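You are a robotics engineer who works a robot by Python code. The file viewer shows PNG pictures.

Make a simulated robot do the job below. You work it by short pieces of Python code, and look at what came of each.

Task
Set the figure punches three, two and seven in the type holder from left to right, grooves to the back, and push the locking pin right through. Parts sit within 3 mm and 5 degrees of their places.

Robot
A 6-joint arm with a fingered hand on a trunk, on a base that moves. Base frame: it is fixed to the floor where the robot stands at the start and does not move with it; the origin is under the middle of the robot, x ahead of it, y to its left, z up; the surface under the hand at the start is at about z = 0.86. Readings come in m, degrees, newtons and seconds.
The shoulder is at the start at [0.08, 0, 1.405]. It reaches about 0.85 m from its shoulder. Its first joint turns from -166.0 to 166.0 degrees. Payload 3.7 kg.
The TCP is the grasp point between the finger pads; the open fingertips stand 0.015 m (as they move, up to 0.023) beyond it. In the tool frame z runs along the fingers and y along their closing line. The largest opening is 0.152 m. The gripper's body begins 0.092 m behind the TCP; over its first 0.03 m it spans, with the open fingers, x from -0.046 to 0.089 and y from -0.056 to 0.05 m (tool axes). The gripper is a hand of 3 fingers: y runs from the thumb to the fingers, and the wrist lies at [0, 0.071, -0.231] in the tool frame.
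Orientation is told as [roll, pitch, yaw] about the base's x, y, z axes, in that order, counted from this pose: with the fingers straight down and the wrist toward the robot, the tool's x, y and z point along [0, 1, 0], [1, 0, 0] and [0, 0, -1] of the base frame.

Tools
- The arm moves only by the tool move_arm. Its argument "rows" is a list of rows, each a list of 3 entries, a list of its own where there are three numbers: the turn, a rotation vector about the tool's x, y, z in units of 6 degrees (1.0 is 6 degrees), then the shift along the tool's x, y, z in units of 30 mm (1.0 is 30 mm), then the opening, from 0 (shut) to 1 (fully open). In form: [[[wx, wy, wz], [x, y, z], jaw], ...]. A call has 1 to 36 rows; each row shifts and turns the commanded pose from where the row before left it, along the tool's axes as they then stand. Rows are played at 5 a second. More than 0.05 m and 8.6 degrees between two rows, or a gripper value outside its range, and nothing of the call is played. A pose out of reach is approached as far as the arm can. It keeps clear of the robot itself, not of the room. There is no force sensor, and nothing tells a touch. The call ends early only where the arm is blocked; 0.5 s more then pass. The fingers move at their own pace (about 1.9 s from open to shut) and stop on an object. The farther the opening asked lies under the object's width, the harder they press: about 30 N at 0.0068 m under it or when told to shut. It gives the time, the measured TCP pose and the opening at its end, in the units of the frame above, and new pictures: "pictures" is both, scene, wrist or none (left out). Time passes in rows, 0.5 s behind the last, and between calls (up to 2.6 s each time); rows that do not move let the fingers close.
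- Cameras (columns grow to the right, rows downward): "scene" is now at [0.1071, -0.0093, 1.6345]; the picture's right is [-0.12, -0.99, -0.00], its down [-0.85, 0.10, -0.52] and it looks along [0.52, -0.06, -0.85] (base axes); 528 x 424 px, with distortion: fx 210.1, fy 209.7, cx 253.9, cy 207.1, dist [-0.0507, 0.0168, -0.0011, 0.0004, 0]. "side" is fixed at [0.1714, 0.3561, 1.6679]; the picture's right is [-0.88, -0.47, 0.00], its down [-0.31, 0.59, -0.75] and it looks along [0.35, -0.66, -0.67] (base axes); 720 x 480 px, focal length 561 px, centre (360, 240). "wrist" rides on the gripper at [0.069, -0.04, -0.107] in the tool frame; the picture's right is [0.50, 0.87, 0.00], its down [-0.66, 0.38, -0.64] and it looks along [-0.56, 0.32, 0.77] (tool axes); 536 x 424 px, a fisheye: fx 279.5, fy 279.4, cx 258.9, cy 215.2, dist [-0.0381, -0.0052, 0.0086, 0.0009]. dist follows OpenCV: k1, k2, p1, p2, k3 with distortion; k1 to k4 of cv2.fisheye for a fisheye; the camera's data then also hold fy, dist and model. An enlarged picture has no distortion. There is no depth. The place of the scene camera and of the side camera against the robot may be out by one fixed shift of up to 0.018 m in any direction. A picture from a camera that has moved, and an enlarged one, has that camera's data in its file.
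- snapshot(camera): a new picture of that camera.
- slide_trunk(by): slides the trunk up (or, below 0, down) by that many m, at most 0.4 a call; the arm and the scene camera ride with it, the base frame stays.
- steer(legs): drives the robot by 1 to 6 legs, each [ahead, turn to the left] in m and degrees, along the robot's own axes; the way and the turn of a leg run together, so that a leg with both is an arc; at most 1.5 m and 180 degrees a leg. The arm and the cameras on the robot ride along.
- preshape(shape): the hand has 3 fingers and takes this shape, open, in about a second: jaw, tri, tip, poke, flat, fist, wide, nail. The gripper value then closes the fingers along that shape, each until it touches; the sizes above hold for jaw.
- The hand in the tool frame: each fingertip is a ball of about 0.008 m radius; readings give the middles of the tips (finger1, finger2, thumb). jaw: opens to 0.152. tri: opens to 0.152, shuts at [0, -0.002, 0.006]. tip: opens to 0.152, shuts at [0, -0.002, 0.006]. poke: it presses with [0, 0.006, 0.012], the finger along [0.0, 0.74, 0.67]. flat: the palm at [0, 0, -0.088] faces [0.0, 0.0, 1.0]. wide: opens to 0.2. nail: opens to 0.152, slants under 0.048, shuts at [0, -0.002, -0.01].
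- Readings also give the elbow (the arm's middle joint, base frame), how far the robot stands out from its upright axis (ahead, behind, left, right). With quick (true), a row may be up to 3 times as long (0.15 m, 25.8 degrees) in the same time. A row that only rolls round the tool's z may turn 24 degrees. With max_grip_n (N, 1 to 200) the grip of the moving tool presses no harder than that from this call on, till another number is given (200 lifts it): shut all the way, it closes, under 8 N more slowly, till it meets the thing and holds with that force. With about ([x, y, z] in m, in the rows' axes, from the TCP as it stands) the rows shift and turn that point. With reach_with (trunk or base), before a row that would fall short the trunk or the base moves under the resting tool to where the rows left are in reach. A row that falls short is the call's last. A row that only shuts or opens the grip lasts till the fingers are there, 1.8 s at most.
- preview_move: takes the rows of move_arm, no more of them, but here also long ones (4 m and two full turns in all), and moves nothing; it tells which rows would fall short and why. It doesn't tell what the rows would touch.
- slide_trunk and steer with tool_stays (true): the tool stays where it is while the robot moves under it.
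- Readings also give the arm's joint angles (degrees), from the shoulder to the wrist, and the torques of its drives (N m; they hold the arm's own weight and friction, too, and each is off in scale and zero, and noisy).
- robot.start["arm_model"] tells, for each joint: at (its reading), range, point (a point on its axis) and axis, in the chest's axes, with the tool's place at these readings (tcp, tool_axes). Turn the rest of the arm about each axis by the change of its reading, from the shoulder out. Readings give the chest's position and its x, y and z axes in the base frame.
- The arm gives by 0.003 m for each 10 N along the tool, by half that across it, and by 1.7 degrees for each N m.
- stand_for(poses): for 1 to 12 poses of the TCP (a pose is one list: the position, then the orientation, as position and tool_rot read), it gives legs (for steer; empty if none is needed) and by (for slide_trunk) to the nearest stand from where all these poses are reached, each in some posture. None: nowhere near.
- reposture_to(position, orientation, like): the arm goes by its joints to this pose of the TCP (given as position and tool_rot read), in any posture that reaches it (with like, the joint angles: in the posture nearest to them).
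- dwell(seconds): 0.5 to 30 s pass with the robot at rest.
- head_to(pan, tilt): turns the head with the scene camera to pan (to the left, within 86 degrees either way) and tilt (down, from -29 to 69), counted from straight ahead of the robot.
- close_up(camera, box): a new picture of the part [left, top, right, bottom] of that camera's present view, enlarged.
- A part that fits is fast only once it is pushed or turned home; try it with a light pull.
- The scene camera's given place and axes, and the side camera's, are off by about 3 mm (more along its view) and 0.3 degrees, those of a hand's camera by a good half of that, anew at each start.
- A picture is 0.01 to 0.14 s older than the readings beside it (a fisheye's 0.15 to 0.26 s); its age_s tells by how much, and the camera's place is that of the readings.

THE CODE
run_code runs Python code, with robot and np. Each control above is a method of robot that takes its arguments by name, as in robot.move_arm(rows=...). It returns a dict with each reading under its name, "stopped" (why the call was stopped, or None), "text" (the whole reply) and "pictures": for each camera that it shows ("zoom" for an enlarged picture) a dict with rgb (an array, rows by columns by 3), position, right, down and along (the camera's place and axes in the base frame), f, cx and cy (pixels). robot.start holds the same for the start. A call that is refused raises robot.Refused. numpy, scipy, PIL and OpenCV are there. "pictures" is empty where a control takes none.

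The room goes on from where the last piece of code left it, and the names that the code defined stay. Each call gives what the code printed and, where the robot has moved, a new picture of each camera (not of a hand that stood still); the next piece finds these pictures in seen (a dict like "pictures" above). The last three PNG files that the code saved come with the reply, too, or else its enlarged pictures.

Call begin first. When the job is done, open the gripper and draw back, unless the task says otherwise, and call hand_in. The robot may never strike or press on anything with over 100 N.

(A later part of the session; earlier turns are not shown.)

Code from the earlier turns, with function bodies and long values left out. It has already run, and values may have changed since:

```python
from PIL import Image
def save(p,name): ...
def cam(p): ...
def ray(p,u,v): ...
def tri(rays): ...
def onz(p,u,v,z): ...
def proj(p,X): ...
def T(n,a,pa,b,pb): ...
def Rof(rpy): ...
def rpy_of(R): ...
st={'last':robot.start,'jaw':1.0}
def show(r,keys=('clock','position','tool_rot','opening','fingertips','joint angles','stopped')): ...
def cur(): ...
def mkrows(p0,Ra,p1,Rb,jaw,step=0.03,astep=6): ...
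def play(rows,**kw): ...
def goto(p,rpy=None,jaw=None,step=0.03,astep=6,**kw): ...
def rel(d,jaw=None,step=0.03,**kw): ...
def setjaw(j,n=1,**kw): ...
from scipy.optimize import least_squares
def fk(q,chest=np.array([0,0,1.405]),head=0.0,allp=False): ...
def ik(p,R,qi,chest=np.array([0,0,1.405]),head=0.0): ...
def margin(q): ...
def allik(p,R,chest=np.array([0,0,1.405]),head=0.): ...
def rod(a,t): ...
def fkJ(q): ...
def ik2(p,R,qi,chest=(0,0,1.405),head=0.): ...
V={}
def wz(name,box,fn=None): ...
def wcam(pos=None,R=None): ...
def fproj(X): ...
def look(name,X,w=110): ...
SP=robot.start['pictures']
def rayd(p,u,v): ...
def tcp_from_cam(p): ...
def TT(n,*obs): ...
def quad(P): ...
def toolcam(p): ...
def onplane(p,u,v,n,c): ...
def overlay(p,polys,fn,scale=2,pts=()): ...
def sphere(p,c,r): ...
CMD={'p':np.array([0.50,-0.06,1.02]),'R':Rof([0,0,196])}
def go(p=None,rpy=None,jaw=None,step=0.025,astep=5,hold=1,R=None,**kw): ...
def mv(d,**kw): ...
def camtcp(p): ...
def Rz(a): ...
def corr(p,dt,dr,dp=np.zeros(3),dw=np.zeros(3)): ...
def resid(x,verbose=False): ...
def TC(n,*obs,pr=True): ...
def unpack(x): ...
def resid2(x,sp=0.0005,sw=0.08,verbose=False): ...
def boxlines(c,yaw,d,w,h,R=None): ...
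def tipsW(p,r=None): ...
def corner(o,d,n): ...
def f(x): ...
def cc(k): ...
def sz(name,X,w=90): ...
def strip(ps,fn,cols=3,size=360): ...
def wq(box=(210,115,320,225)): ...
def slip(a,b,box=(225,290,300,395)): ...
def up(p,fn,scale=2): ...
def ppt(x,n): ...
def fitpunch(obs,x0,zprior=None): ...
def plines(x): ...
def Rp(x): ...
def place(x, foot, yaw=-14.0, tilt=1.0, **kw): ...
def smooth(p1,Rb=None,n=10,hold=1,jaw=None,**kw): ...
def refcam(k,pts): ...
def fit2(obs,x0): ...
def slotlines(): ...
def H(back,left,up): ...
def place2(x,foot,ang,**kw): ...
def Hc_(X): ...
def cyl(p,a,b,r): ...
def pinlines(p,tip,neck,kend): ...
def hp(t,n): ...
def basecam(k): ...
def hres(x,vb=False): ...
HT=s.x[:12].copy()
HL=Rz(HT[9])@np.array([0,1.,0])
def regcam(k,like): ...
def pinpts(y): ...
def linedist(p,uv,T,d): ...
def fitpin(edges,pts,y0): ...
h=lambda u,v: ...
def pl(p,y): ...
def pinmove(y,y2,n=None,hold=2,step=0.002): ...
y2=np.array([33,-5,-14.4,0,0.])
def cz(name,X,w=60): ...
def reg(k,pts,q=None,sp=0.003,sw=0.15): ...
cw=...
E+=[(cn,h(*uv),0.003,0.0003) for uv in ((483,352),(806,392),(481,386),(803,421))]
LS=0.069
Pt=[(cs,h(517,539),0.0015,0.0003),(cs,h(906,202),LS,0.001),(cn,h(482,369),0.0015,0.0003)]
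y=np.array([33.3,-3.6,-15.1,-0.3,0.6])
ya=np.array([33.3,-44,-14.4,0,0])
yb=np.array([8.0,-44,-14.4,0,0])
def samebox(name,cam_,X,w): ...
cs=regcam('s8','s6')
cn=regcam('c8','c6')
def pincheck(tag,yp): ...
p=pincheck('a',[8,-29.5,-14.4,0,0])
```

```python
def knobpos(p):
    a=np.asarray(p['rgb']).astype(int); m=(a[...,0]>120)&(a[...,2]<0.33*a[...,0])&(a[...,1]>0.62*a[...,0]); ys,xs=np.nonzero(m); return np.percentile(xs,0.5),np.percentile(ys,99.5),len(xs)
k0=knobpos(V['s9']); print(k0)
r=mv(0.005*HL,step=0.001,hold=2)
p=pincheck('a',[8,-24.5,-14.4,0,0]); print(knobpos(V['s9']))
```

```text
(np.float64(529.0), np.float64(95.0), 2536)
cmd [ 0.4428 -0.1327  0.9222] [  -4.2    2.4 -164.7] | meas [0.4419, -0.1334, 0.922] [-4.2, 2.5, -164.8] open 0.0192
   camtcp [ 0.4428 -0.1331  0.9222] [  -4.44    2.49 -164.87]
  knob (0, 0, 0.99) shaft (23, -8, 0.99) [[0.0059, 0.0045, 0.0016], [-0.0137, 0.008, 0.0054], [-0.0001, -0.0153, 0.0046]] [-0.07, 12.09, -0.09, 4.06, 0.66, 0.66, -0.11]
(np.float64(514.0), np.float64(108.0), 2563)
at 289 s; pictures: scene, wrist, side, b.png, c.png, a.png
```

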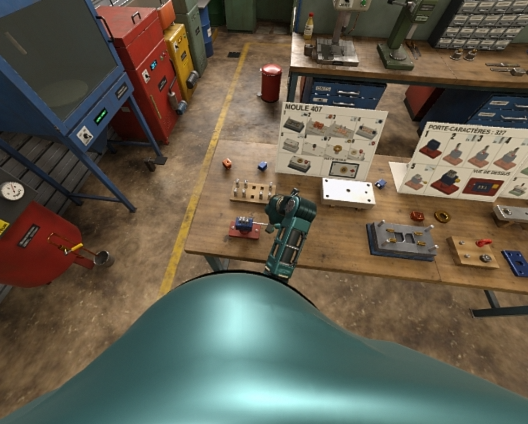

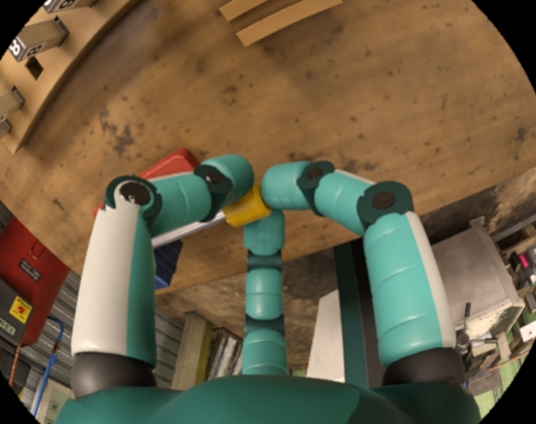

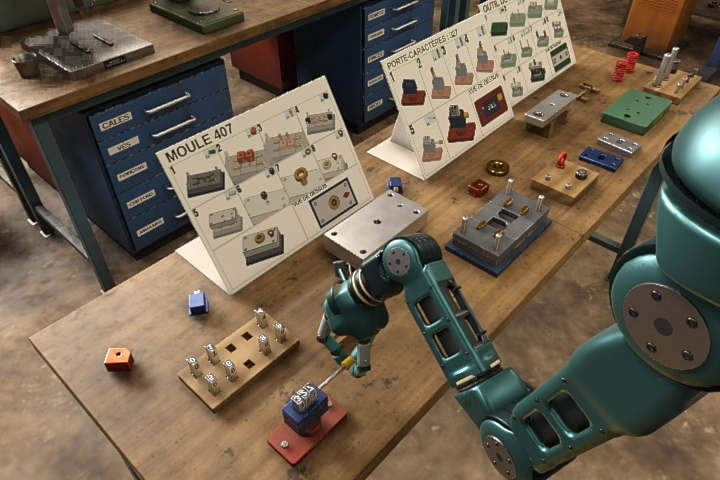

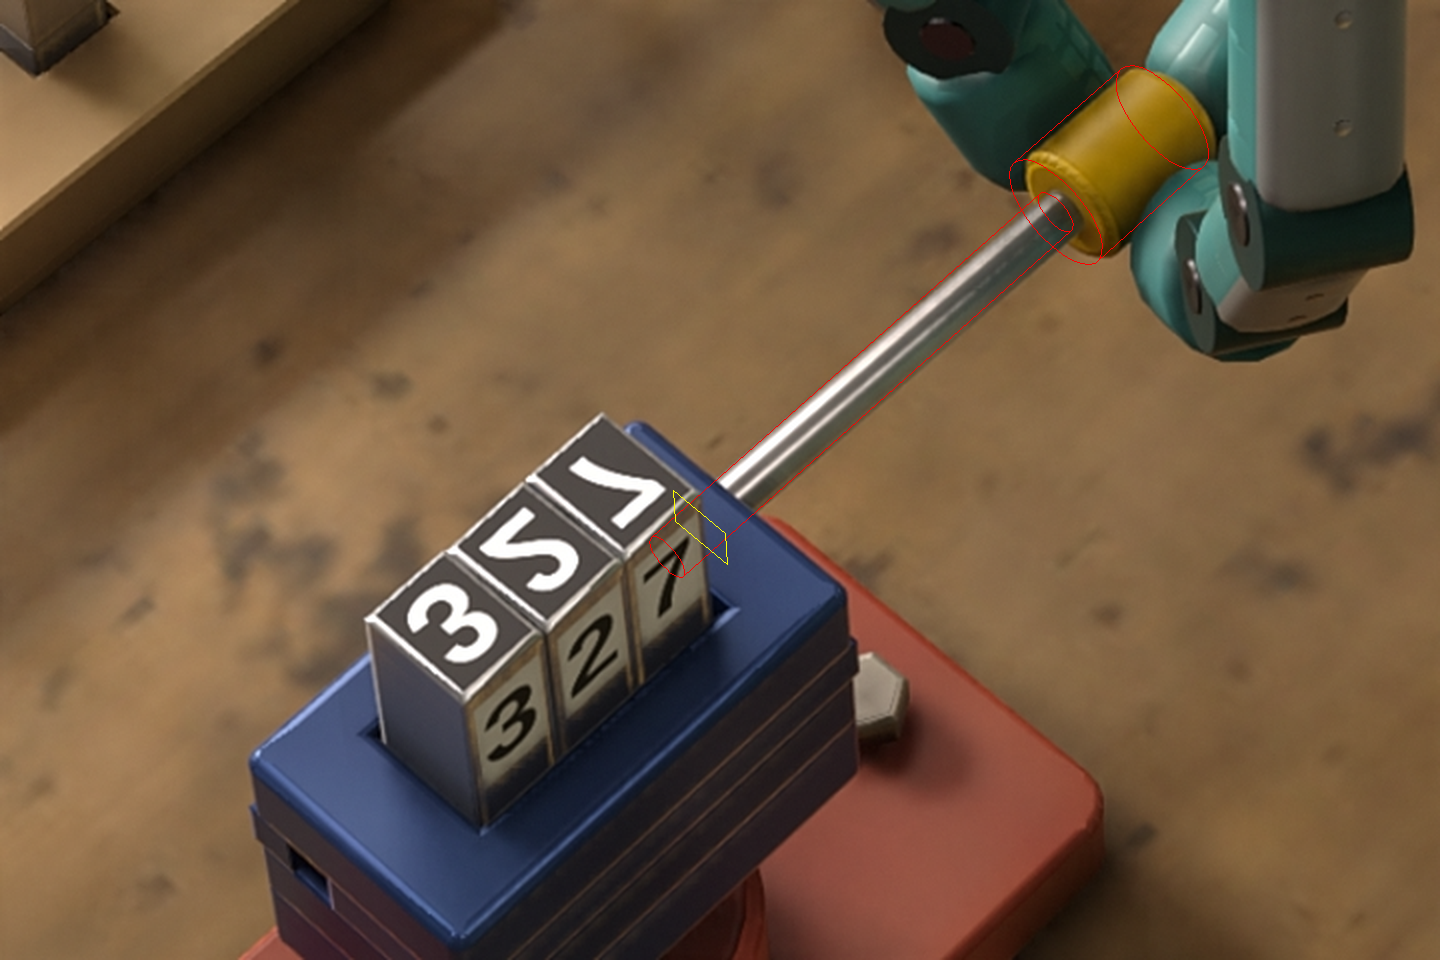

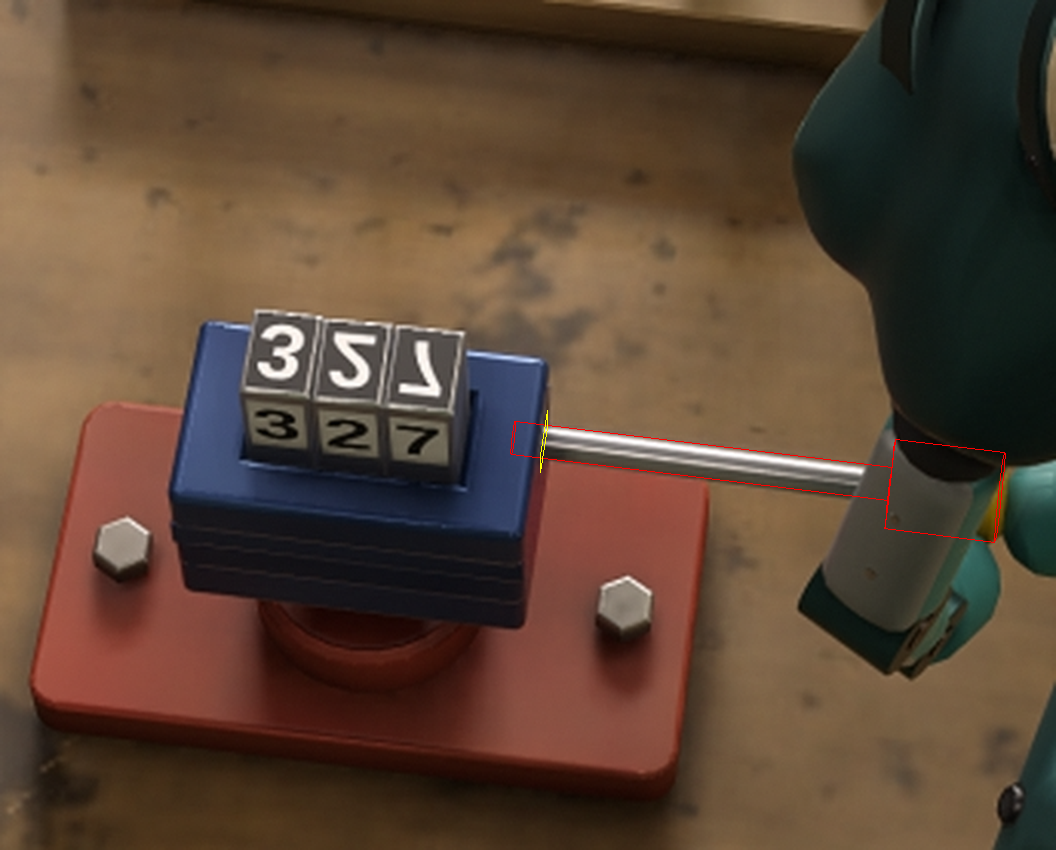

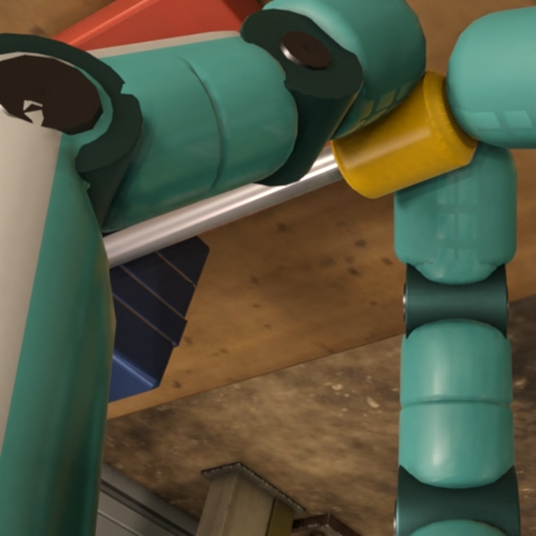

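```python
def sq(): 
    u,v=proj(cc(SP['side']),H(8,-35,-8)); return robot.close_up(camera='side',box=[int(round(x)) for x in (u-55,v-36.67,u+55,v+36.67)])['pictures']['zoom']
kp=knobpos(V['s9'])[0]; tot=0
for i in range(10):
    r=mv(0.005*HL,step=0.00125,hold=1); tot+=5
    p=wq((130,170,290,320)); sl=slip(V['q5'],p,(345,130,460,195)); s_=sq(); k=knobpos(s_)[0]; print('   ',tot,'adv px',kp-k,sl,r['fingertips'][0],r['joint torques']); adv=kp-k; kp=k
    if adv<9 or np.hypot(*sl[:2])>6: break
save(p,'a.png'); up(s_,'b.png')
```

```text
cmd [ 0.444  -0.1279  0.9222] [  -4.2    2.4 -164.7] | meas [0.4445, -0.1281, 0.9226] [-4.2, 2.5, -164.8] open 0.0188
    5 adv px 17.0 (0, 1, 0.99) [0.0059, 0.0045, 0.0016] [-0.06, 12.58, -0.32, 3.96, 0.7, 0.66, -0.18]
cmd [ 0.4453 -0.123   0.9222] [  -4.2    2.4 -164.7] | meas [0.4449, -0.1225, 0.9224] [-4.1, 2.5, -164.8] open 0.0188
    10 adv px 14.0 (0, 1, 0.99) [0.0059, 0.0045, 0.0016] [0.0, 12.14, -0.12, 4.17, 0.69, 0.61, -0.09]
cmd [ 0.4465 -0.1182  0.9222] [  -4.2    2.4 -164.7] | meas [0.4447, -0.1159, 0.9224] [-4.2, 2.5, -164.8] open 0.0187
    15 adv px 13.0 (-1, 0, 0.99) [0.0071, 0.0039, 0.0024] [-0.05, 12.03, -0.48, 4.19, 0.62, 0.61, -0.14]
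cmd [ 0.4478 -0.1134  0.9222] [  -4.2    2.4 -164.7] | meas [0.4466, -0.1127, 0.9215] [-4.2, 2.5, -164.8] open 0.0184
    20 adv px 11.110000000000014 (-2, 4, 0.98) [0.0058, 0.0045, 0.0017] [0.02, 11.61, -0.03, 4.21, 0.67, 0.64, -0.15]
cmd [ 0.4491 -0.1085  0.9222] [  -4.2    2.4 -164.7] | meas [0.4484, -0.1081, 0.9227] [-4.2, 2.5, -164.8] open 0.0175
    25 adv px 18.889999999999986 (-2, 5, 0.97) [0.0071, 0.0033, 0.0022] [0.17, 12.12, -0.34, 4.21, 0.68, 0.69, -0.14]
cmd [ 0.4503 -0.1037  0.9222] [  -4.2    2.4 -164.7] | meas [0.4489, -0.1041, 0.9224] [-4.1, 2.4, -164.9] open 0.0187
    30 adv px 9.0 (-3, 10, 0.97) [0.0063, 0.0034, 0.0013] [-0.87, 12.68, 0.19, 4.9, 1.62, 0.83, 0.09]
at 298 s; pictures: scene, wrist, side, a.png, b.png
```

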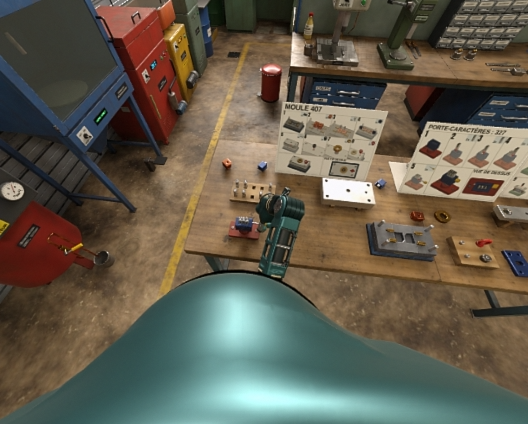

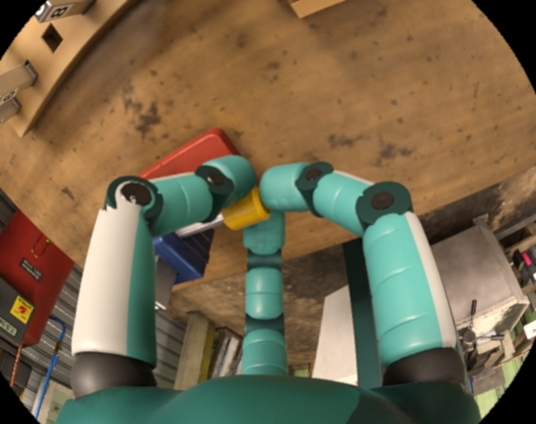

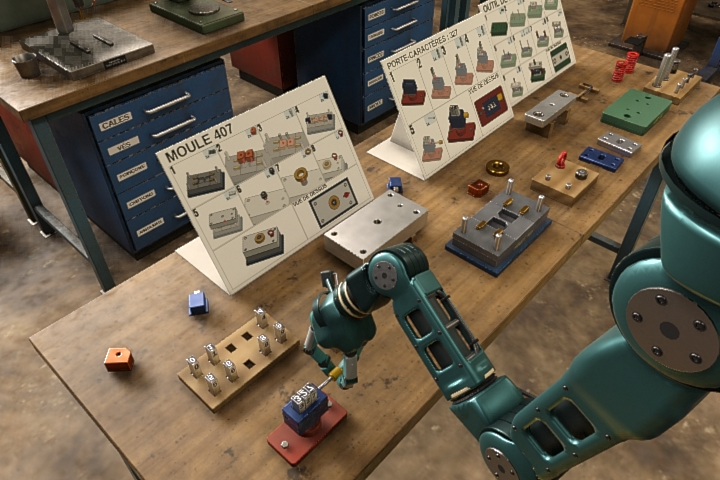

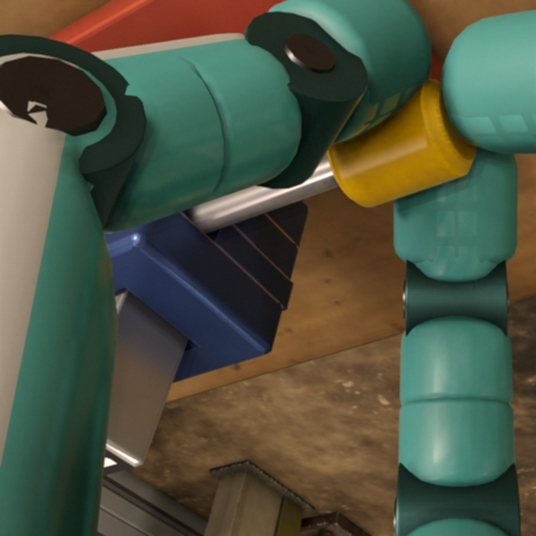

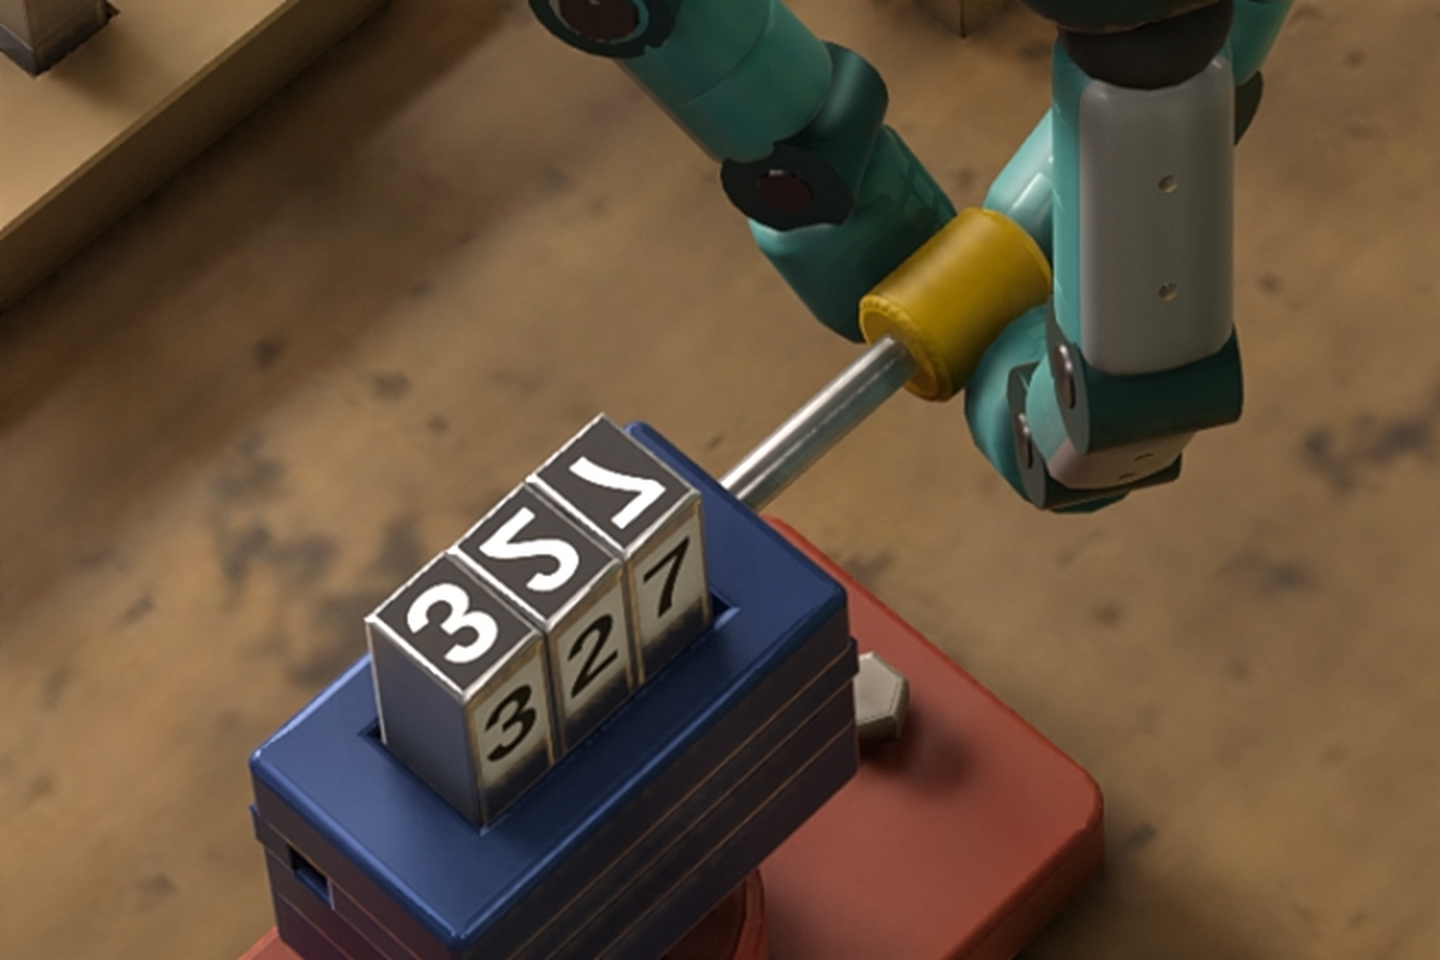

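```python
r=mv(-0.0012*HL,step=0.001,hold=1)
r=setjaw(0.6,8); print(r['opening'],r['fingertips'])
t=H(8,-50,-14.4+5.0)
r=smooth(t,Rof([0,0,180+15.4]),n=10,hold=3)
p=wz('q6',[130,110,400,330]); camtcp(p); up(p,'a.png')
s_=sz('s10',H(8,-45,-8),130); q=regcam('s10','s6')
overlay(q,pl(q,[8,2.5,-14.4,0,0])+[(sphere(q,t_,0.008),'blue') for t_ in tipsW(p)],'b.png')
```

```text
cmd [ 0.45   -0.1048  0.9222] [  -4.2    2.4 -164.7] | meas [0.449, -0.1041, 0.9227] [-4.3, 2.5, -164.8] open 0.0182
0.0893 [[0.0461, 0.0266, 0.0052], [-0.0454, 0.027, 0.0065], [0.0, -0.0539, 0.0051]]
cmd [ 0.4565 -0.0729  0.9277] [   0.     0.  -164.6] | meas [0.4568, -0.0717, 0.9277] [-0.1, 0.2, -164.7] open 0.0893 [[0.0461, 0.0266, 0.0052], [-0.0454, 0.027, 0.0065], [0.0, -0.0539, 0.0051]]
   camtcp [ 0.455  -0.0724  0.9283] [  -0.2     0.35 -164.63]
at 305 s; pictures: scene, wrist, side, a.png, s10.png, b.png
```

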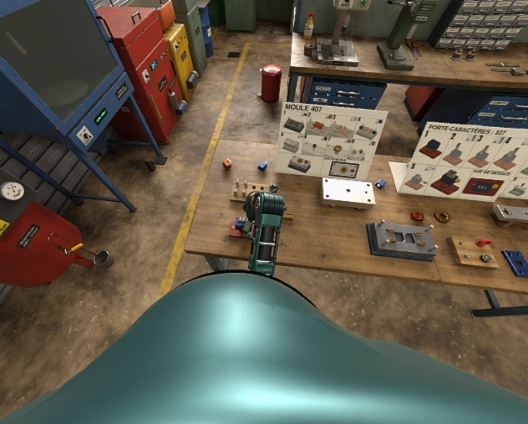

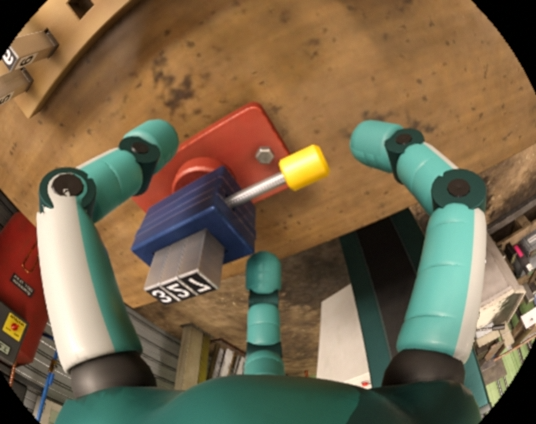

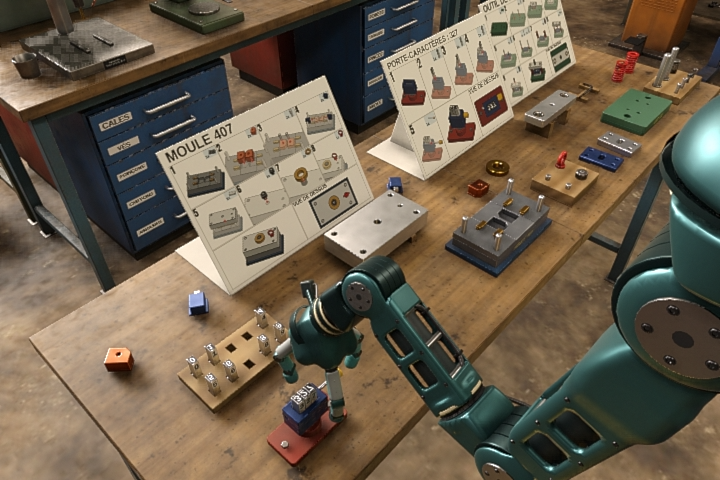

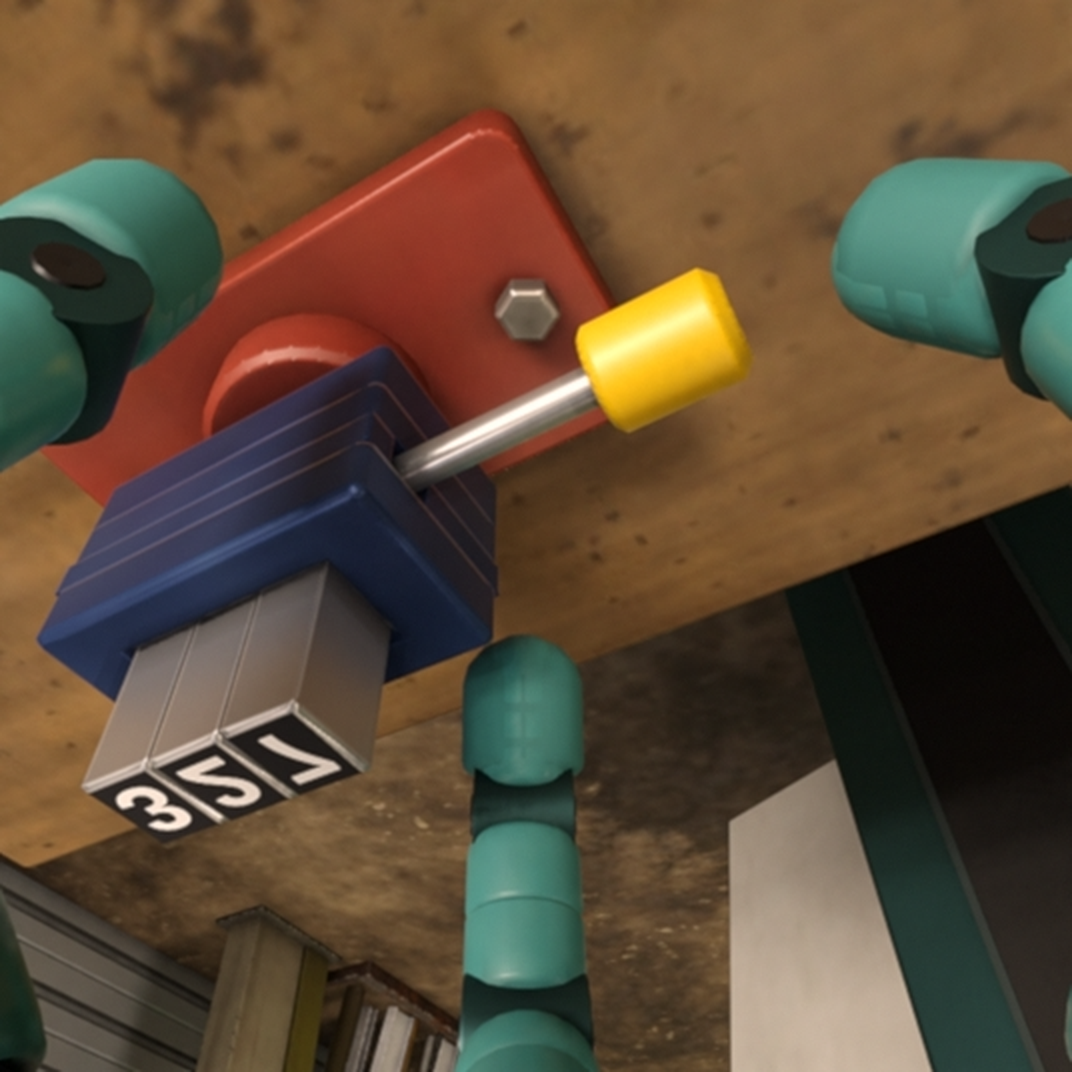

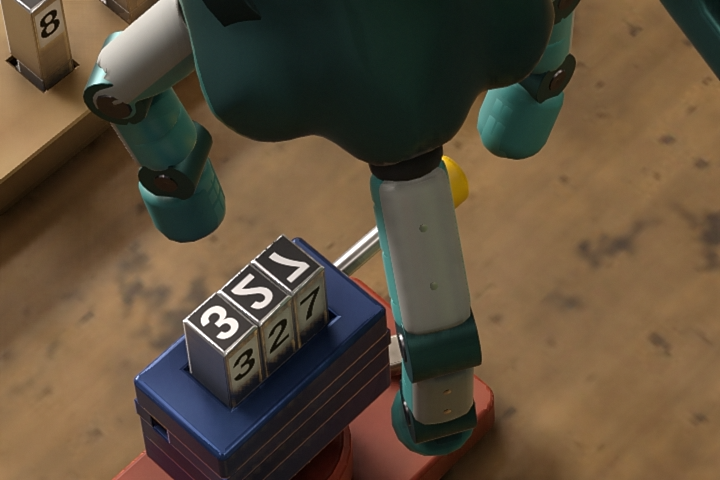

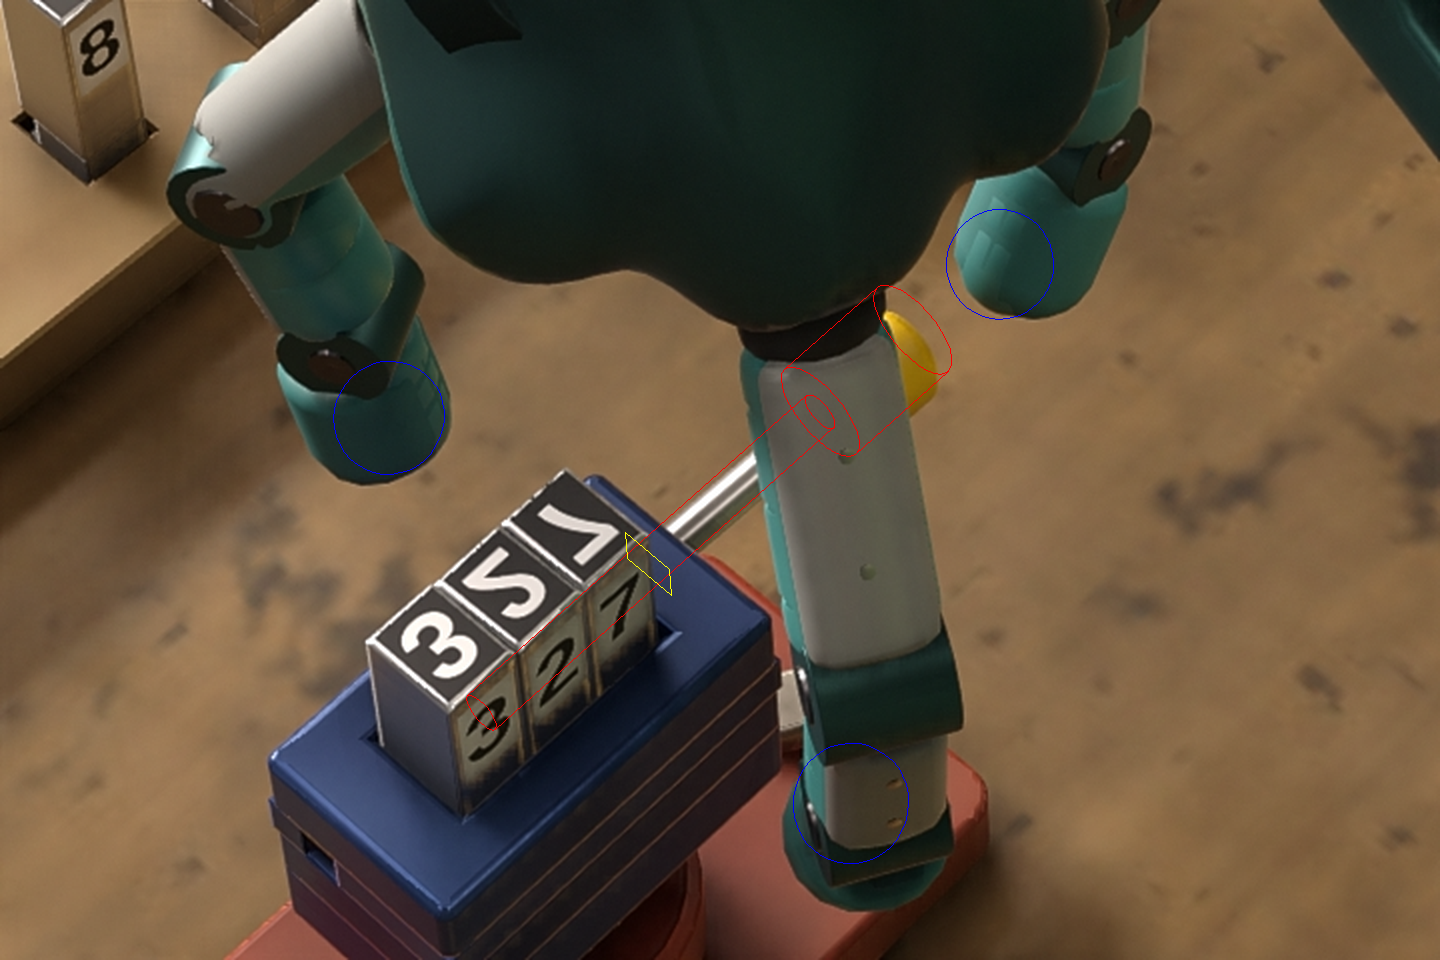

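```python
ps=[]
r=mv(0.009*HL+[0,0,-0.001],step=0.002,hold=0)
for i in range(6):
    r=mv(0.004*HL,step=0.001,hold=1); p=wq((190,110,400,320)); ps.append(p); a,_=tcp_from_cam(p); print('    tcp',Hc_(a),r['fingertips'][0],r['joint torques'])
    if abs(r['joint torques'][0])>3.5: break
strip(ps,'a.png',3,450)
sz('s10',H(8,-20,-8),110);
```

```text
cmd [ 0.4588 -0.0642  0.9267] [   0.     0.  -164.6] | meas [0.457, -0.064, 0.9274] [-0.1, 0.2, -164.6] open 0.0893
cmd [ 0.4598 -0.0603  0.9267] [   0.     0.  -164.6] | meas [0.4587, -0.0594, 0.9265] [-0.2, 0.2, -164.7] open 0.0893
    tcp [  7.3 -37.5 -10.2] [0.0461, 0.0266, 0.0052] [-0.14, 10.9, -0.43, 4.17, 0.42, 0.77, -0.13]
cmd [ 0.4608 -0.0564  0.9267] [   0.     0.  -164.6] | meas [0.4602, -0.0556, 0.9272] [-0.1, 0.2, -164.6] open 0.0895
    tcp [  6.4 -32.9 -10.4] [0.0461, 0.0266, 0.0052] [-0.18, 12.35, -0.29, 4.31, 0.4, 0.65, -0.09]
cmd [ 0.4618 -0.0526  0.9267] [   0.     0.  -164.6] | meas [0.4613, -0.0509, 0.9264] [-0.1, 0.2, -164.7] open 0.0895
    tcp [  5.8 -27.6  -8.1] [0.0461, 0.0266, 0.0052] [-0.28, 12.42, -0.28, 3.96, 0.32, 0.65, -0.11]
cmd [ 0.4628 -0.0487  0.9267] [   0.     0.  -164.6] | meas [0.4618, -0.0488, 0.926] [-0.2, 0.2, -164.6] open 0.0895
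    tcp [  7.3 -23.9 -10.5] [0.0461, 0.0266, 0.0052] [0.35, 12.38, -0.41, 4.43, 0.47, 0.63, -0.19]
cmd [ 0.4638 -0.0448  0.9267] [   0.     0.  -164.6] | meas [0.4634, -0.0432, 0.9257] [-0.1, 0.2, -164.7] open 0.0895
    tcp [  6.9 -20.1 -11.4] [0.0461, 0.0266, 0.0052] [0.09, 11.52, -0.32, 4.06, 0.31, 0.8, -0.11]
cmd [ 0.4648 -0.0409  0.9267] [   0.     0.  -164.6] | meas [0.4654, -0.0403, 0.9259] [-0.1, 0.2, -164.6] open 0.0895
    tcp [  6.6 -17.1 -11.1] [0.0461, 0.0266, 0.0052] [-0.37, 11.26, 0.03, 4.18, 0.28, 0.83, -0.08]
at 313 s; pictures: scene, wrist, side, a.png, s10.png
```

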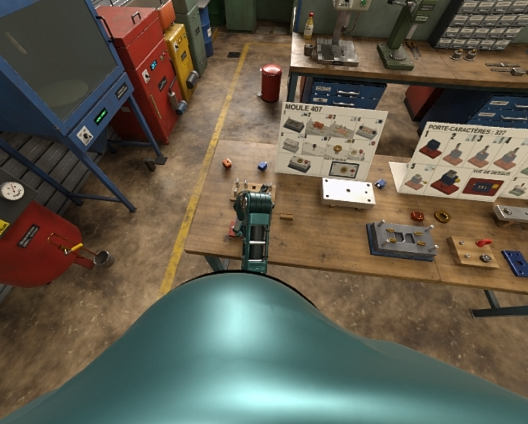

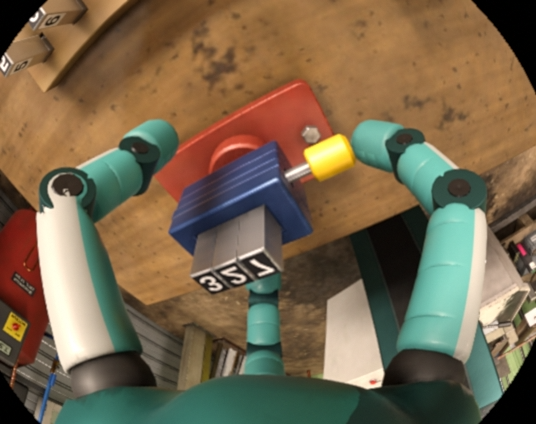

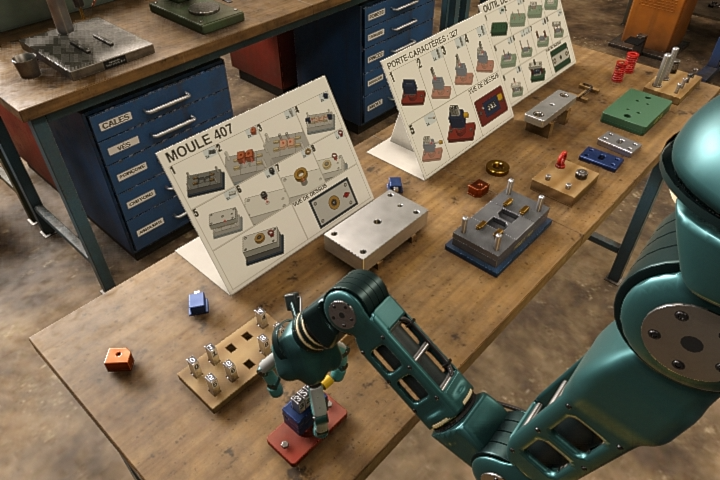

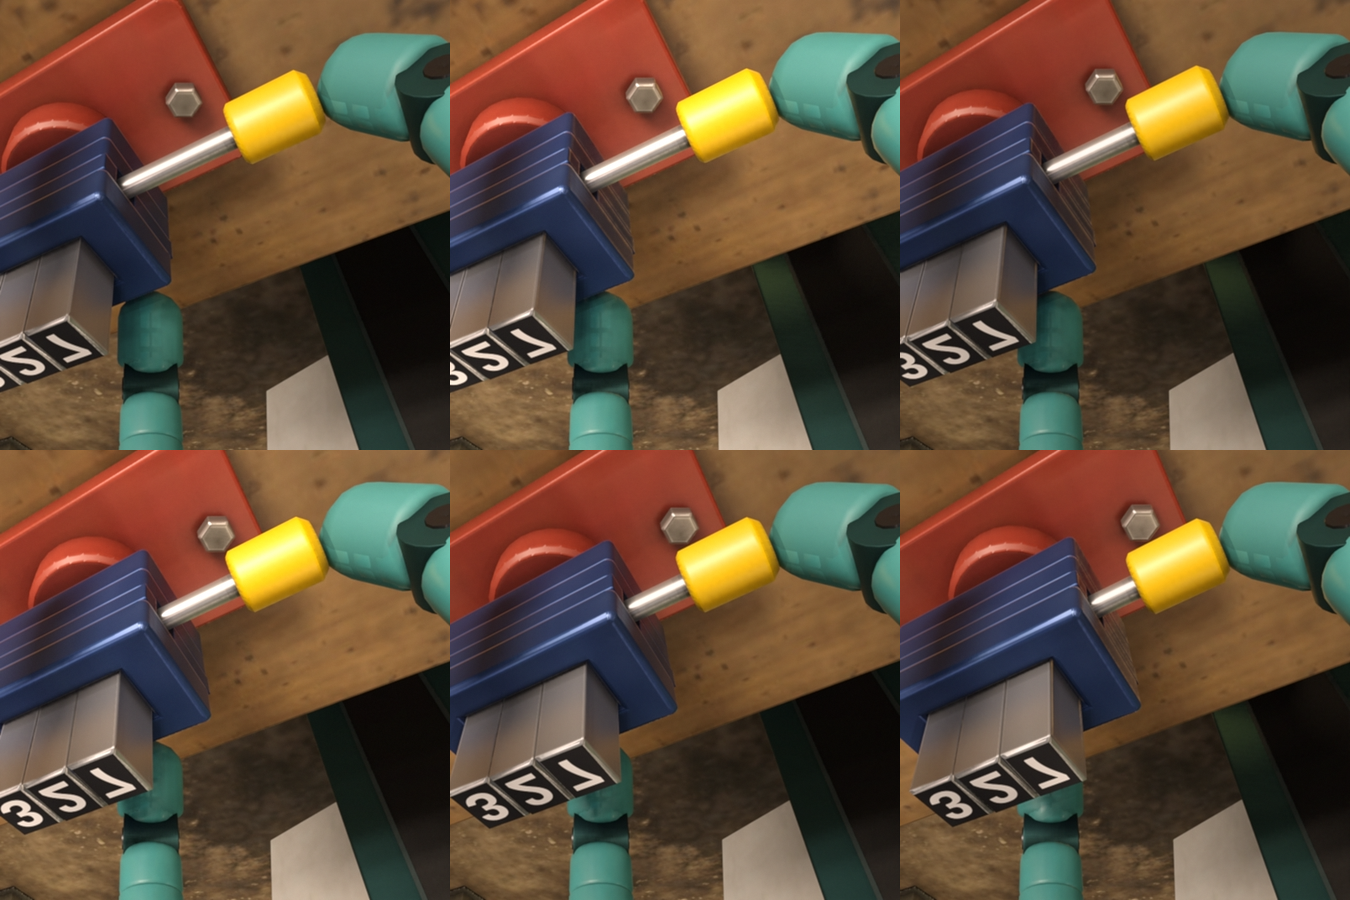

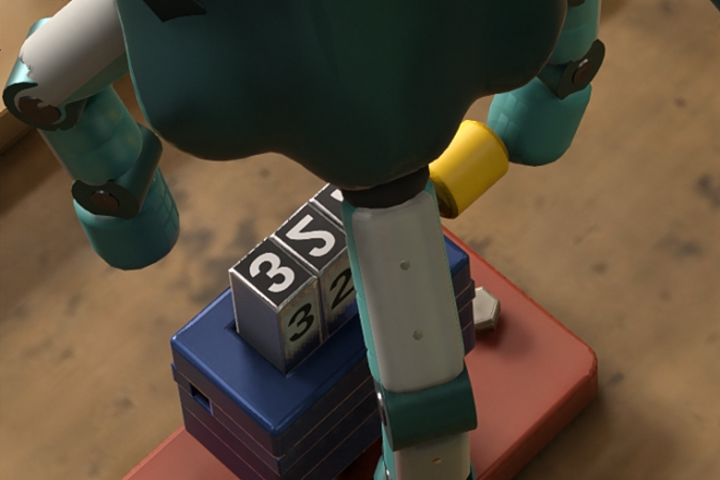

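```python
ps=[]
for d in (0.005,0.004,0.002,0.002,0.0015,0.0015):
    r=mv(d*HL,step=0.001,hold=1); p=wq((270,115,380,225)); ps.append(p); a,_=tcp_from_cam(p); print('    tcp',Hc_(a),r['fingertips'][0],r['joint torques'])
    if abs(r['joint torques'][0])>1.8 or abs(r['joint torques'][4]-0.3)>1.3: break
strip(ps,'a.png',3,450)
sz('s10',H(8,0,-8),110);
```

```text
cmd [ 0.4661 -0.0361  0.9267] [   0.     0.  -164.6] | meas [0.465, -0.0354, 0.9275] [-0.1, 0.2, -164.7] open 0.0895
    tcp [  4.8 -11.4 -10.7] [0.0461, 0.0266, 0.0052] [-0.3, 11.29, -0.44, 4.08, 0.31, 0.93, -0.12]
cmd [ 0.4671 -0.0322  0.9267] [   0.     0.  -164.6] | meas [0.4657, -0.0316, 0.9277] [-0.1, 0.2, -164.7] open 0.0895
    tcp [  4.9  -7.2 -10.2] [0.0461, 0.0266, 0.0052] [-0.06, 12.15, -0.27, 4.32, 0.34, 0.67, -0.14]
cmd [ 0.4676 -0.0303  0.9267] [   0.     0.  -164.6] | meas [0.4667, -0.029, 0.927] [-0.1, 0.2, -164.6] open 0.0897
    tcp [  5.3  -6.  -10.3] [0.0461, 0.0266, 0.0052] [0.04, 11.14, -0.15, 4.52, 0.41, 0.77, -0.12]
cmd [ 0.4681 -0.0284  0.9267] [   0.     0.  -164.6] | meas [0.4669, -0.0271, 0.9273] [-0.1, 0.2, -164.7] open 0.0911
    tcp [  4.   -3.3 -10.1] [0.048, 0.028, 0.0075] [0.02, 11.92, -0.17, 4.14, 0.5, 0.74, -0.13]
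cmd [ 0.4685 -0.0269  0.9267] [   0.     0.  -164.6] | meas [0.4669, -0.0269, 0.9273] [-0.1, 0.2, -164.7] open 0.091
    tcp [  3.9  -3.1 -10.1] [0.0481, 0.0271, 0.0062] [-0.39, 11.86, -0.01, 4.39, 0.89, 0.79, 0.02]
cmd [ 0.4689 -0.0255  0.9267] [   0.     0.  -164.6] | meas [0.4657, -0.0247, 0.9263] [-0.1, 0.1, -164.7] open 0.091
    tcp [  4.5  -3.  -11.3] [0.0481, 0.0277, 0.007] [-0.98, 11.57, -0.19, 4.04, 1.37, 0.87, 0.16]
at 319 s; pictures: scene, wrist, side, a.png, s10.png
```

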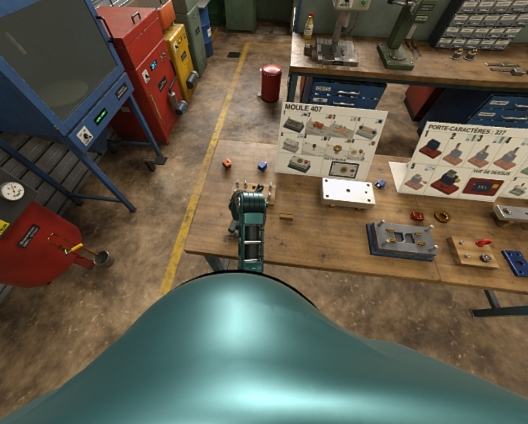

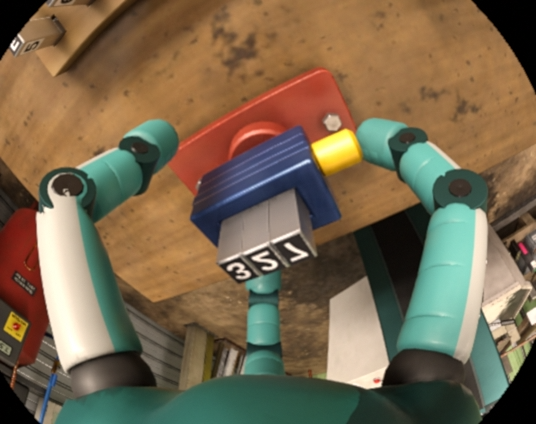

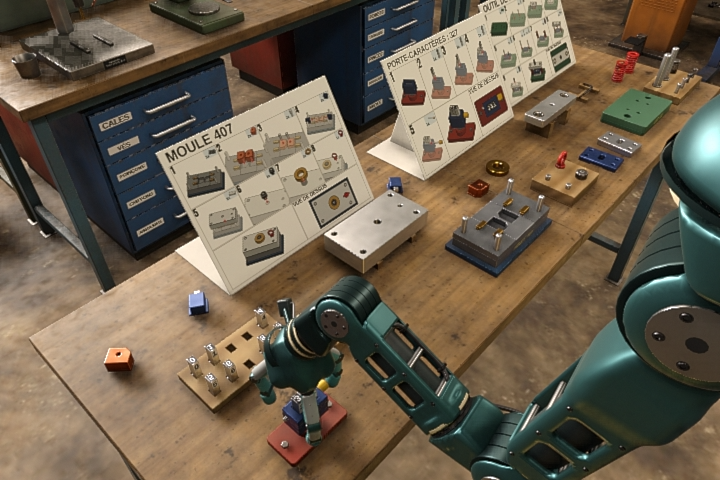

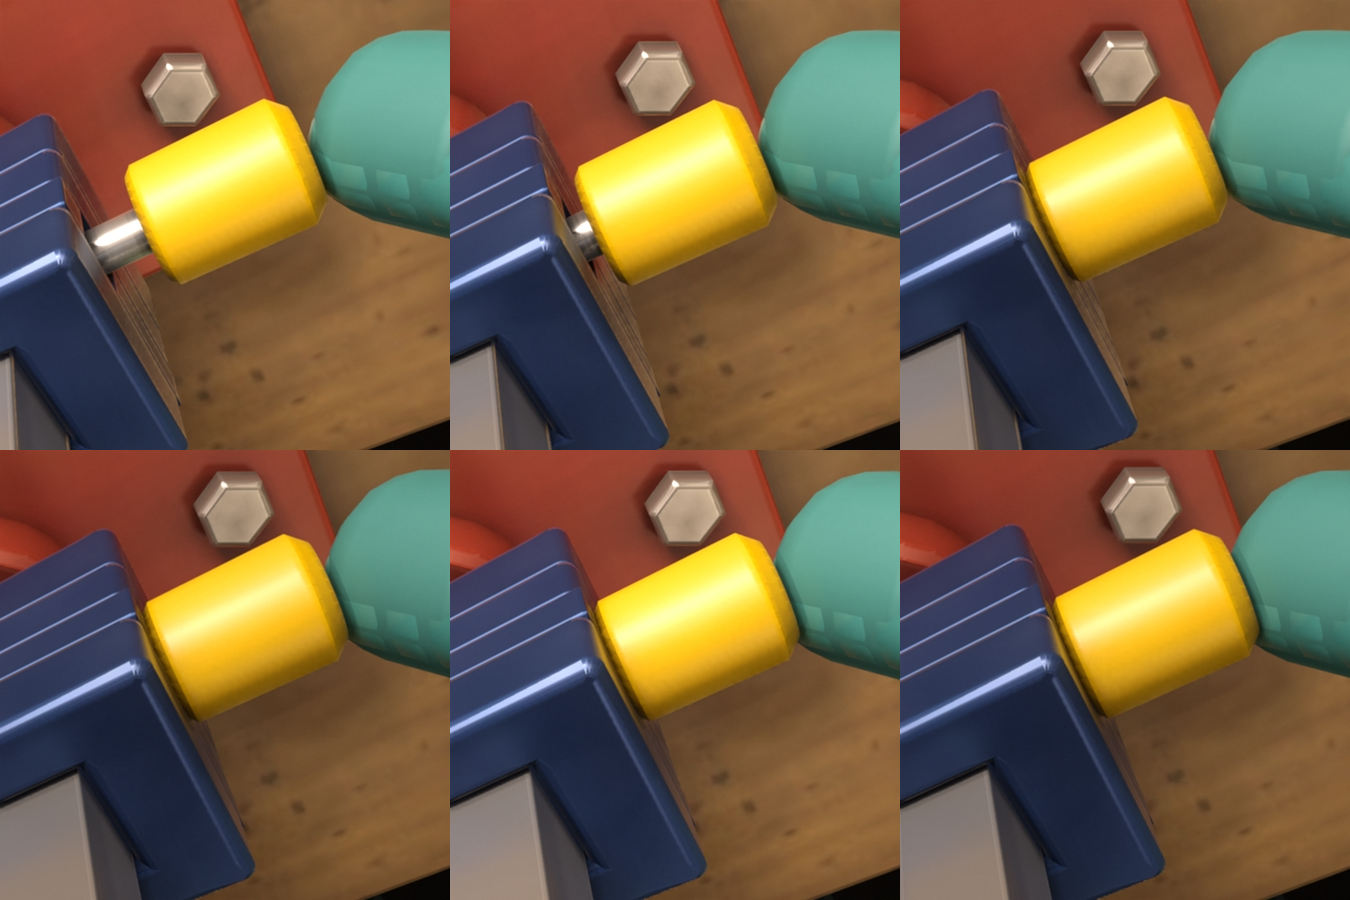

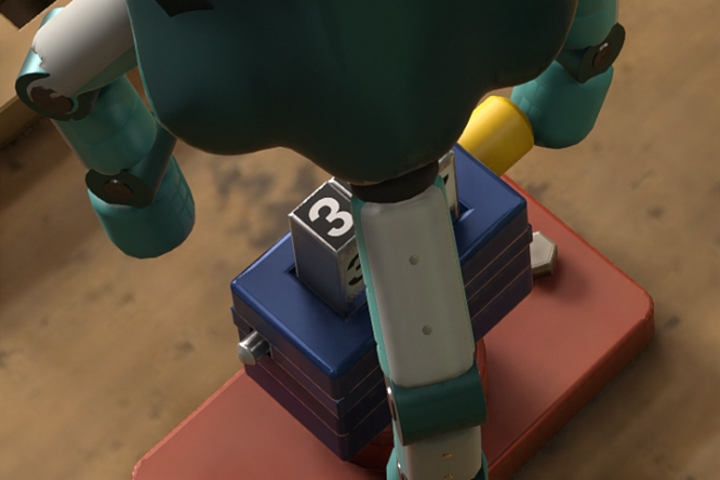

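```python
r=mv(-0.014*HL,step=0.003,hold=1)
smooth(CMD['p']+[0,0,0.07],n=9,hold=0)
t=H(-20,0,0); smooth([t[0],t[1],1.0],Rof([0,0,222]),n=8,hold=3,jaw=1.0)
p=look('z1',H(5,-8,-5),170); camtcp(p); up(p,'a.png')
q=cc('z1')
smooth([0.44,-0.20,1.03],Rof([0,0,200]),n=14,hold=2)
sz('z2',H(0,0,-5),100); up(V['z2'],'b.png')
cz('z3',H(0,-5,-5),44); 
```

```text
cmd [ 0.4654 -0.039   0.9267] [   0.     0.  -164.6] | meas [0.4634, -0.0374, 0.9272] [-0.2, 0.2, -164.6] open 0.0895
cmd [ 0.4654 -0.039   0.9967] [   0.     0.  -164.6] | meas [0.4641, -0.0385, 0.998] [-0.2, 0.2, -164.7] open 0.0904 [[0.047, 0.0271, 0.0062], [-0.0454, 0.027, 0.0065], [0.0, -0.0539, 0.0051]]
cmd [ 0.442  -0.0174  1.    ] [   0.    0. -138.] | meas [0.44, -0.0152, 1.0002] [-0.2, -0.2, -137.9] open 0.151 [[0.0728, 0.042, 0.0073], [-0.073, 0.0423, 0.0054], [0.0, -0.0841, 0.0054]]
   camtcp [ 0.4401 -0.0158  1.0008] [  -0.21   -0.11 -137.99]
cmd [ 0.44 -0.2   1.03] [   0.    0. -160.] | meas [0.4391, -0.1967, 1.0299] [-0.4, 0.0, -159.9] open 0.151 [[0.0728, 0.042, 0.0073], [-0.073, 0.0423, 0.0054], [0.0, -0.0841, 0.0054]]
at 329 s; pictures: scene, wrist, side, z2.png, b.png, z3.png
```

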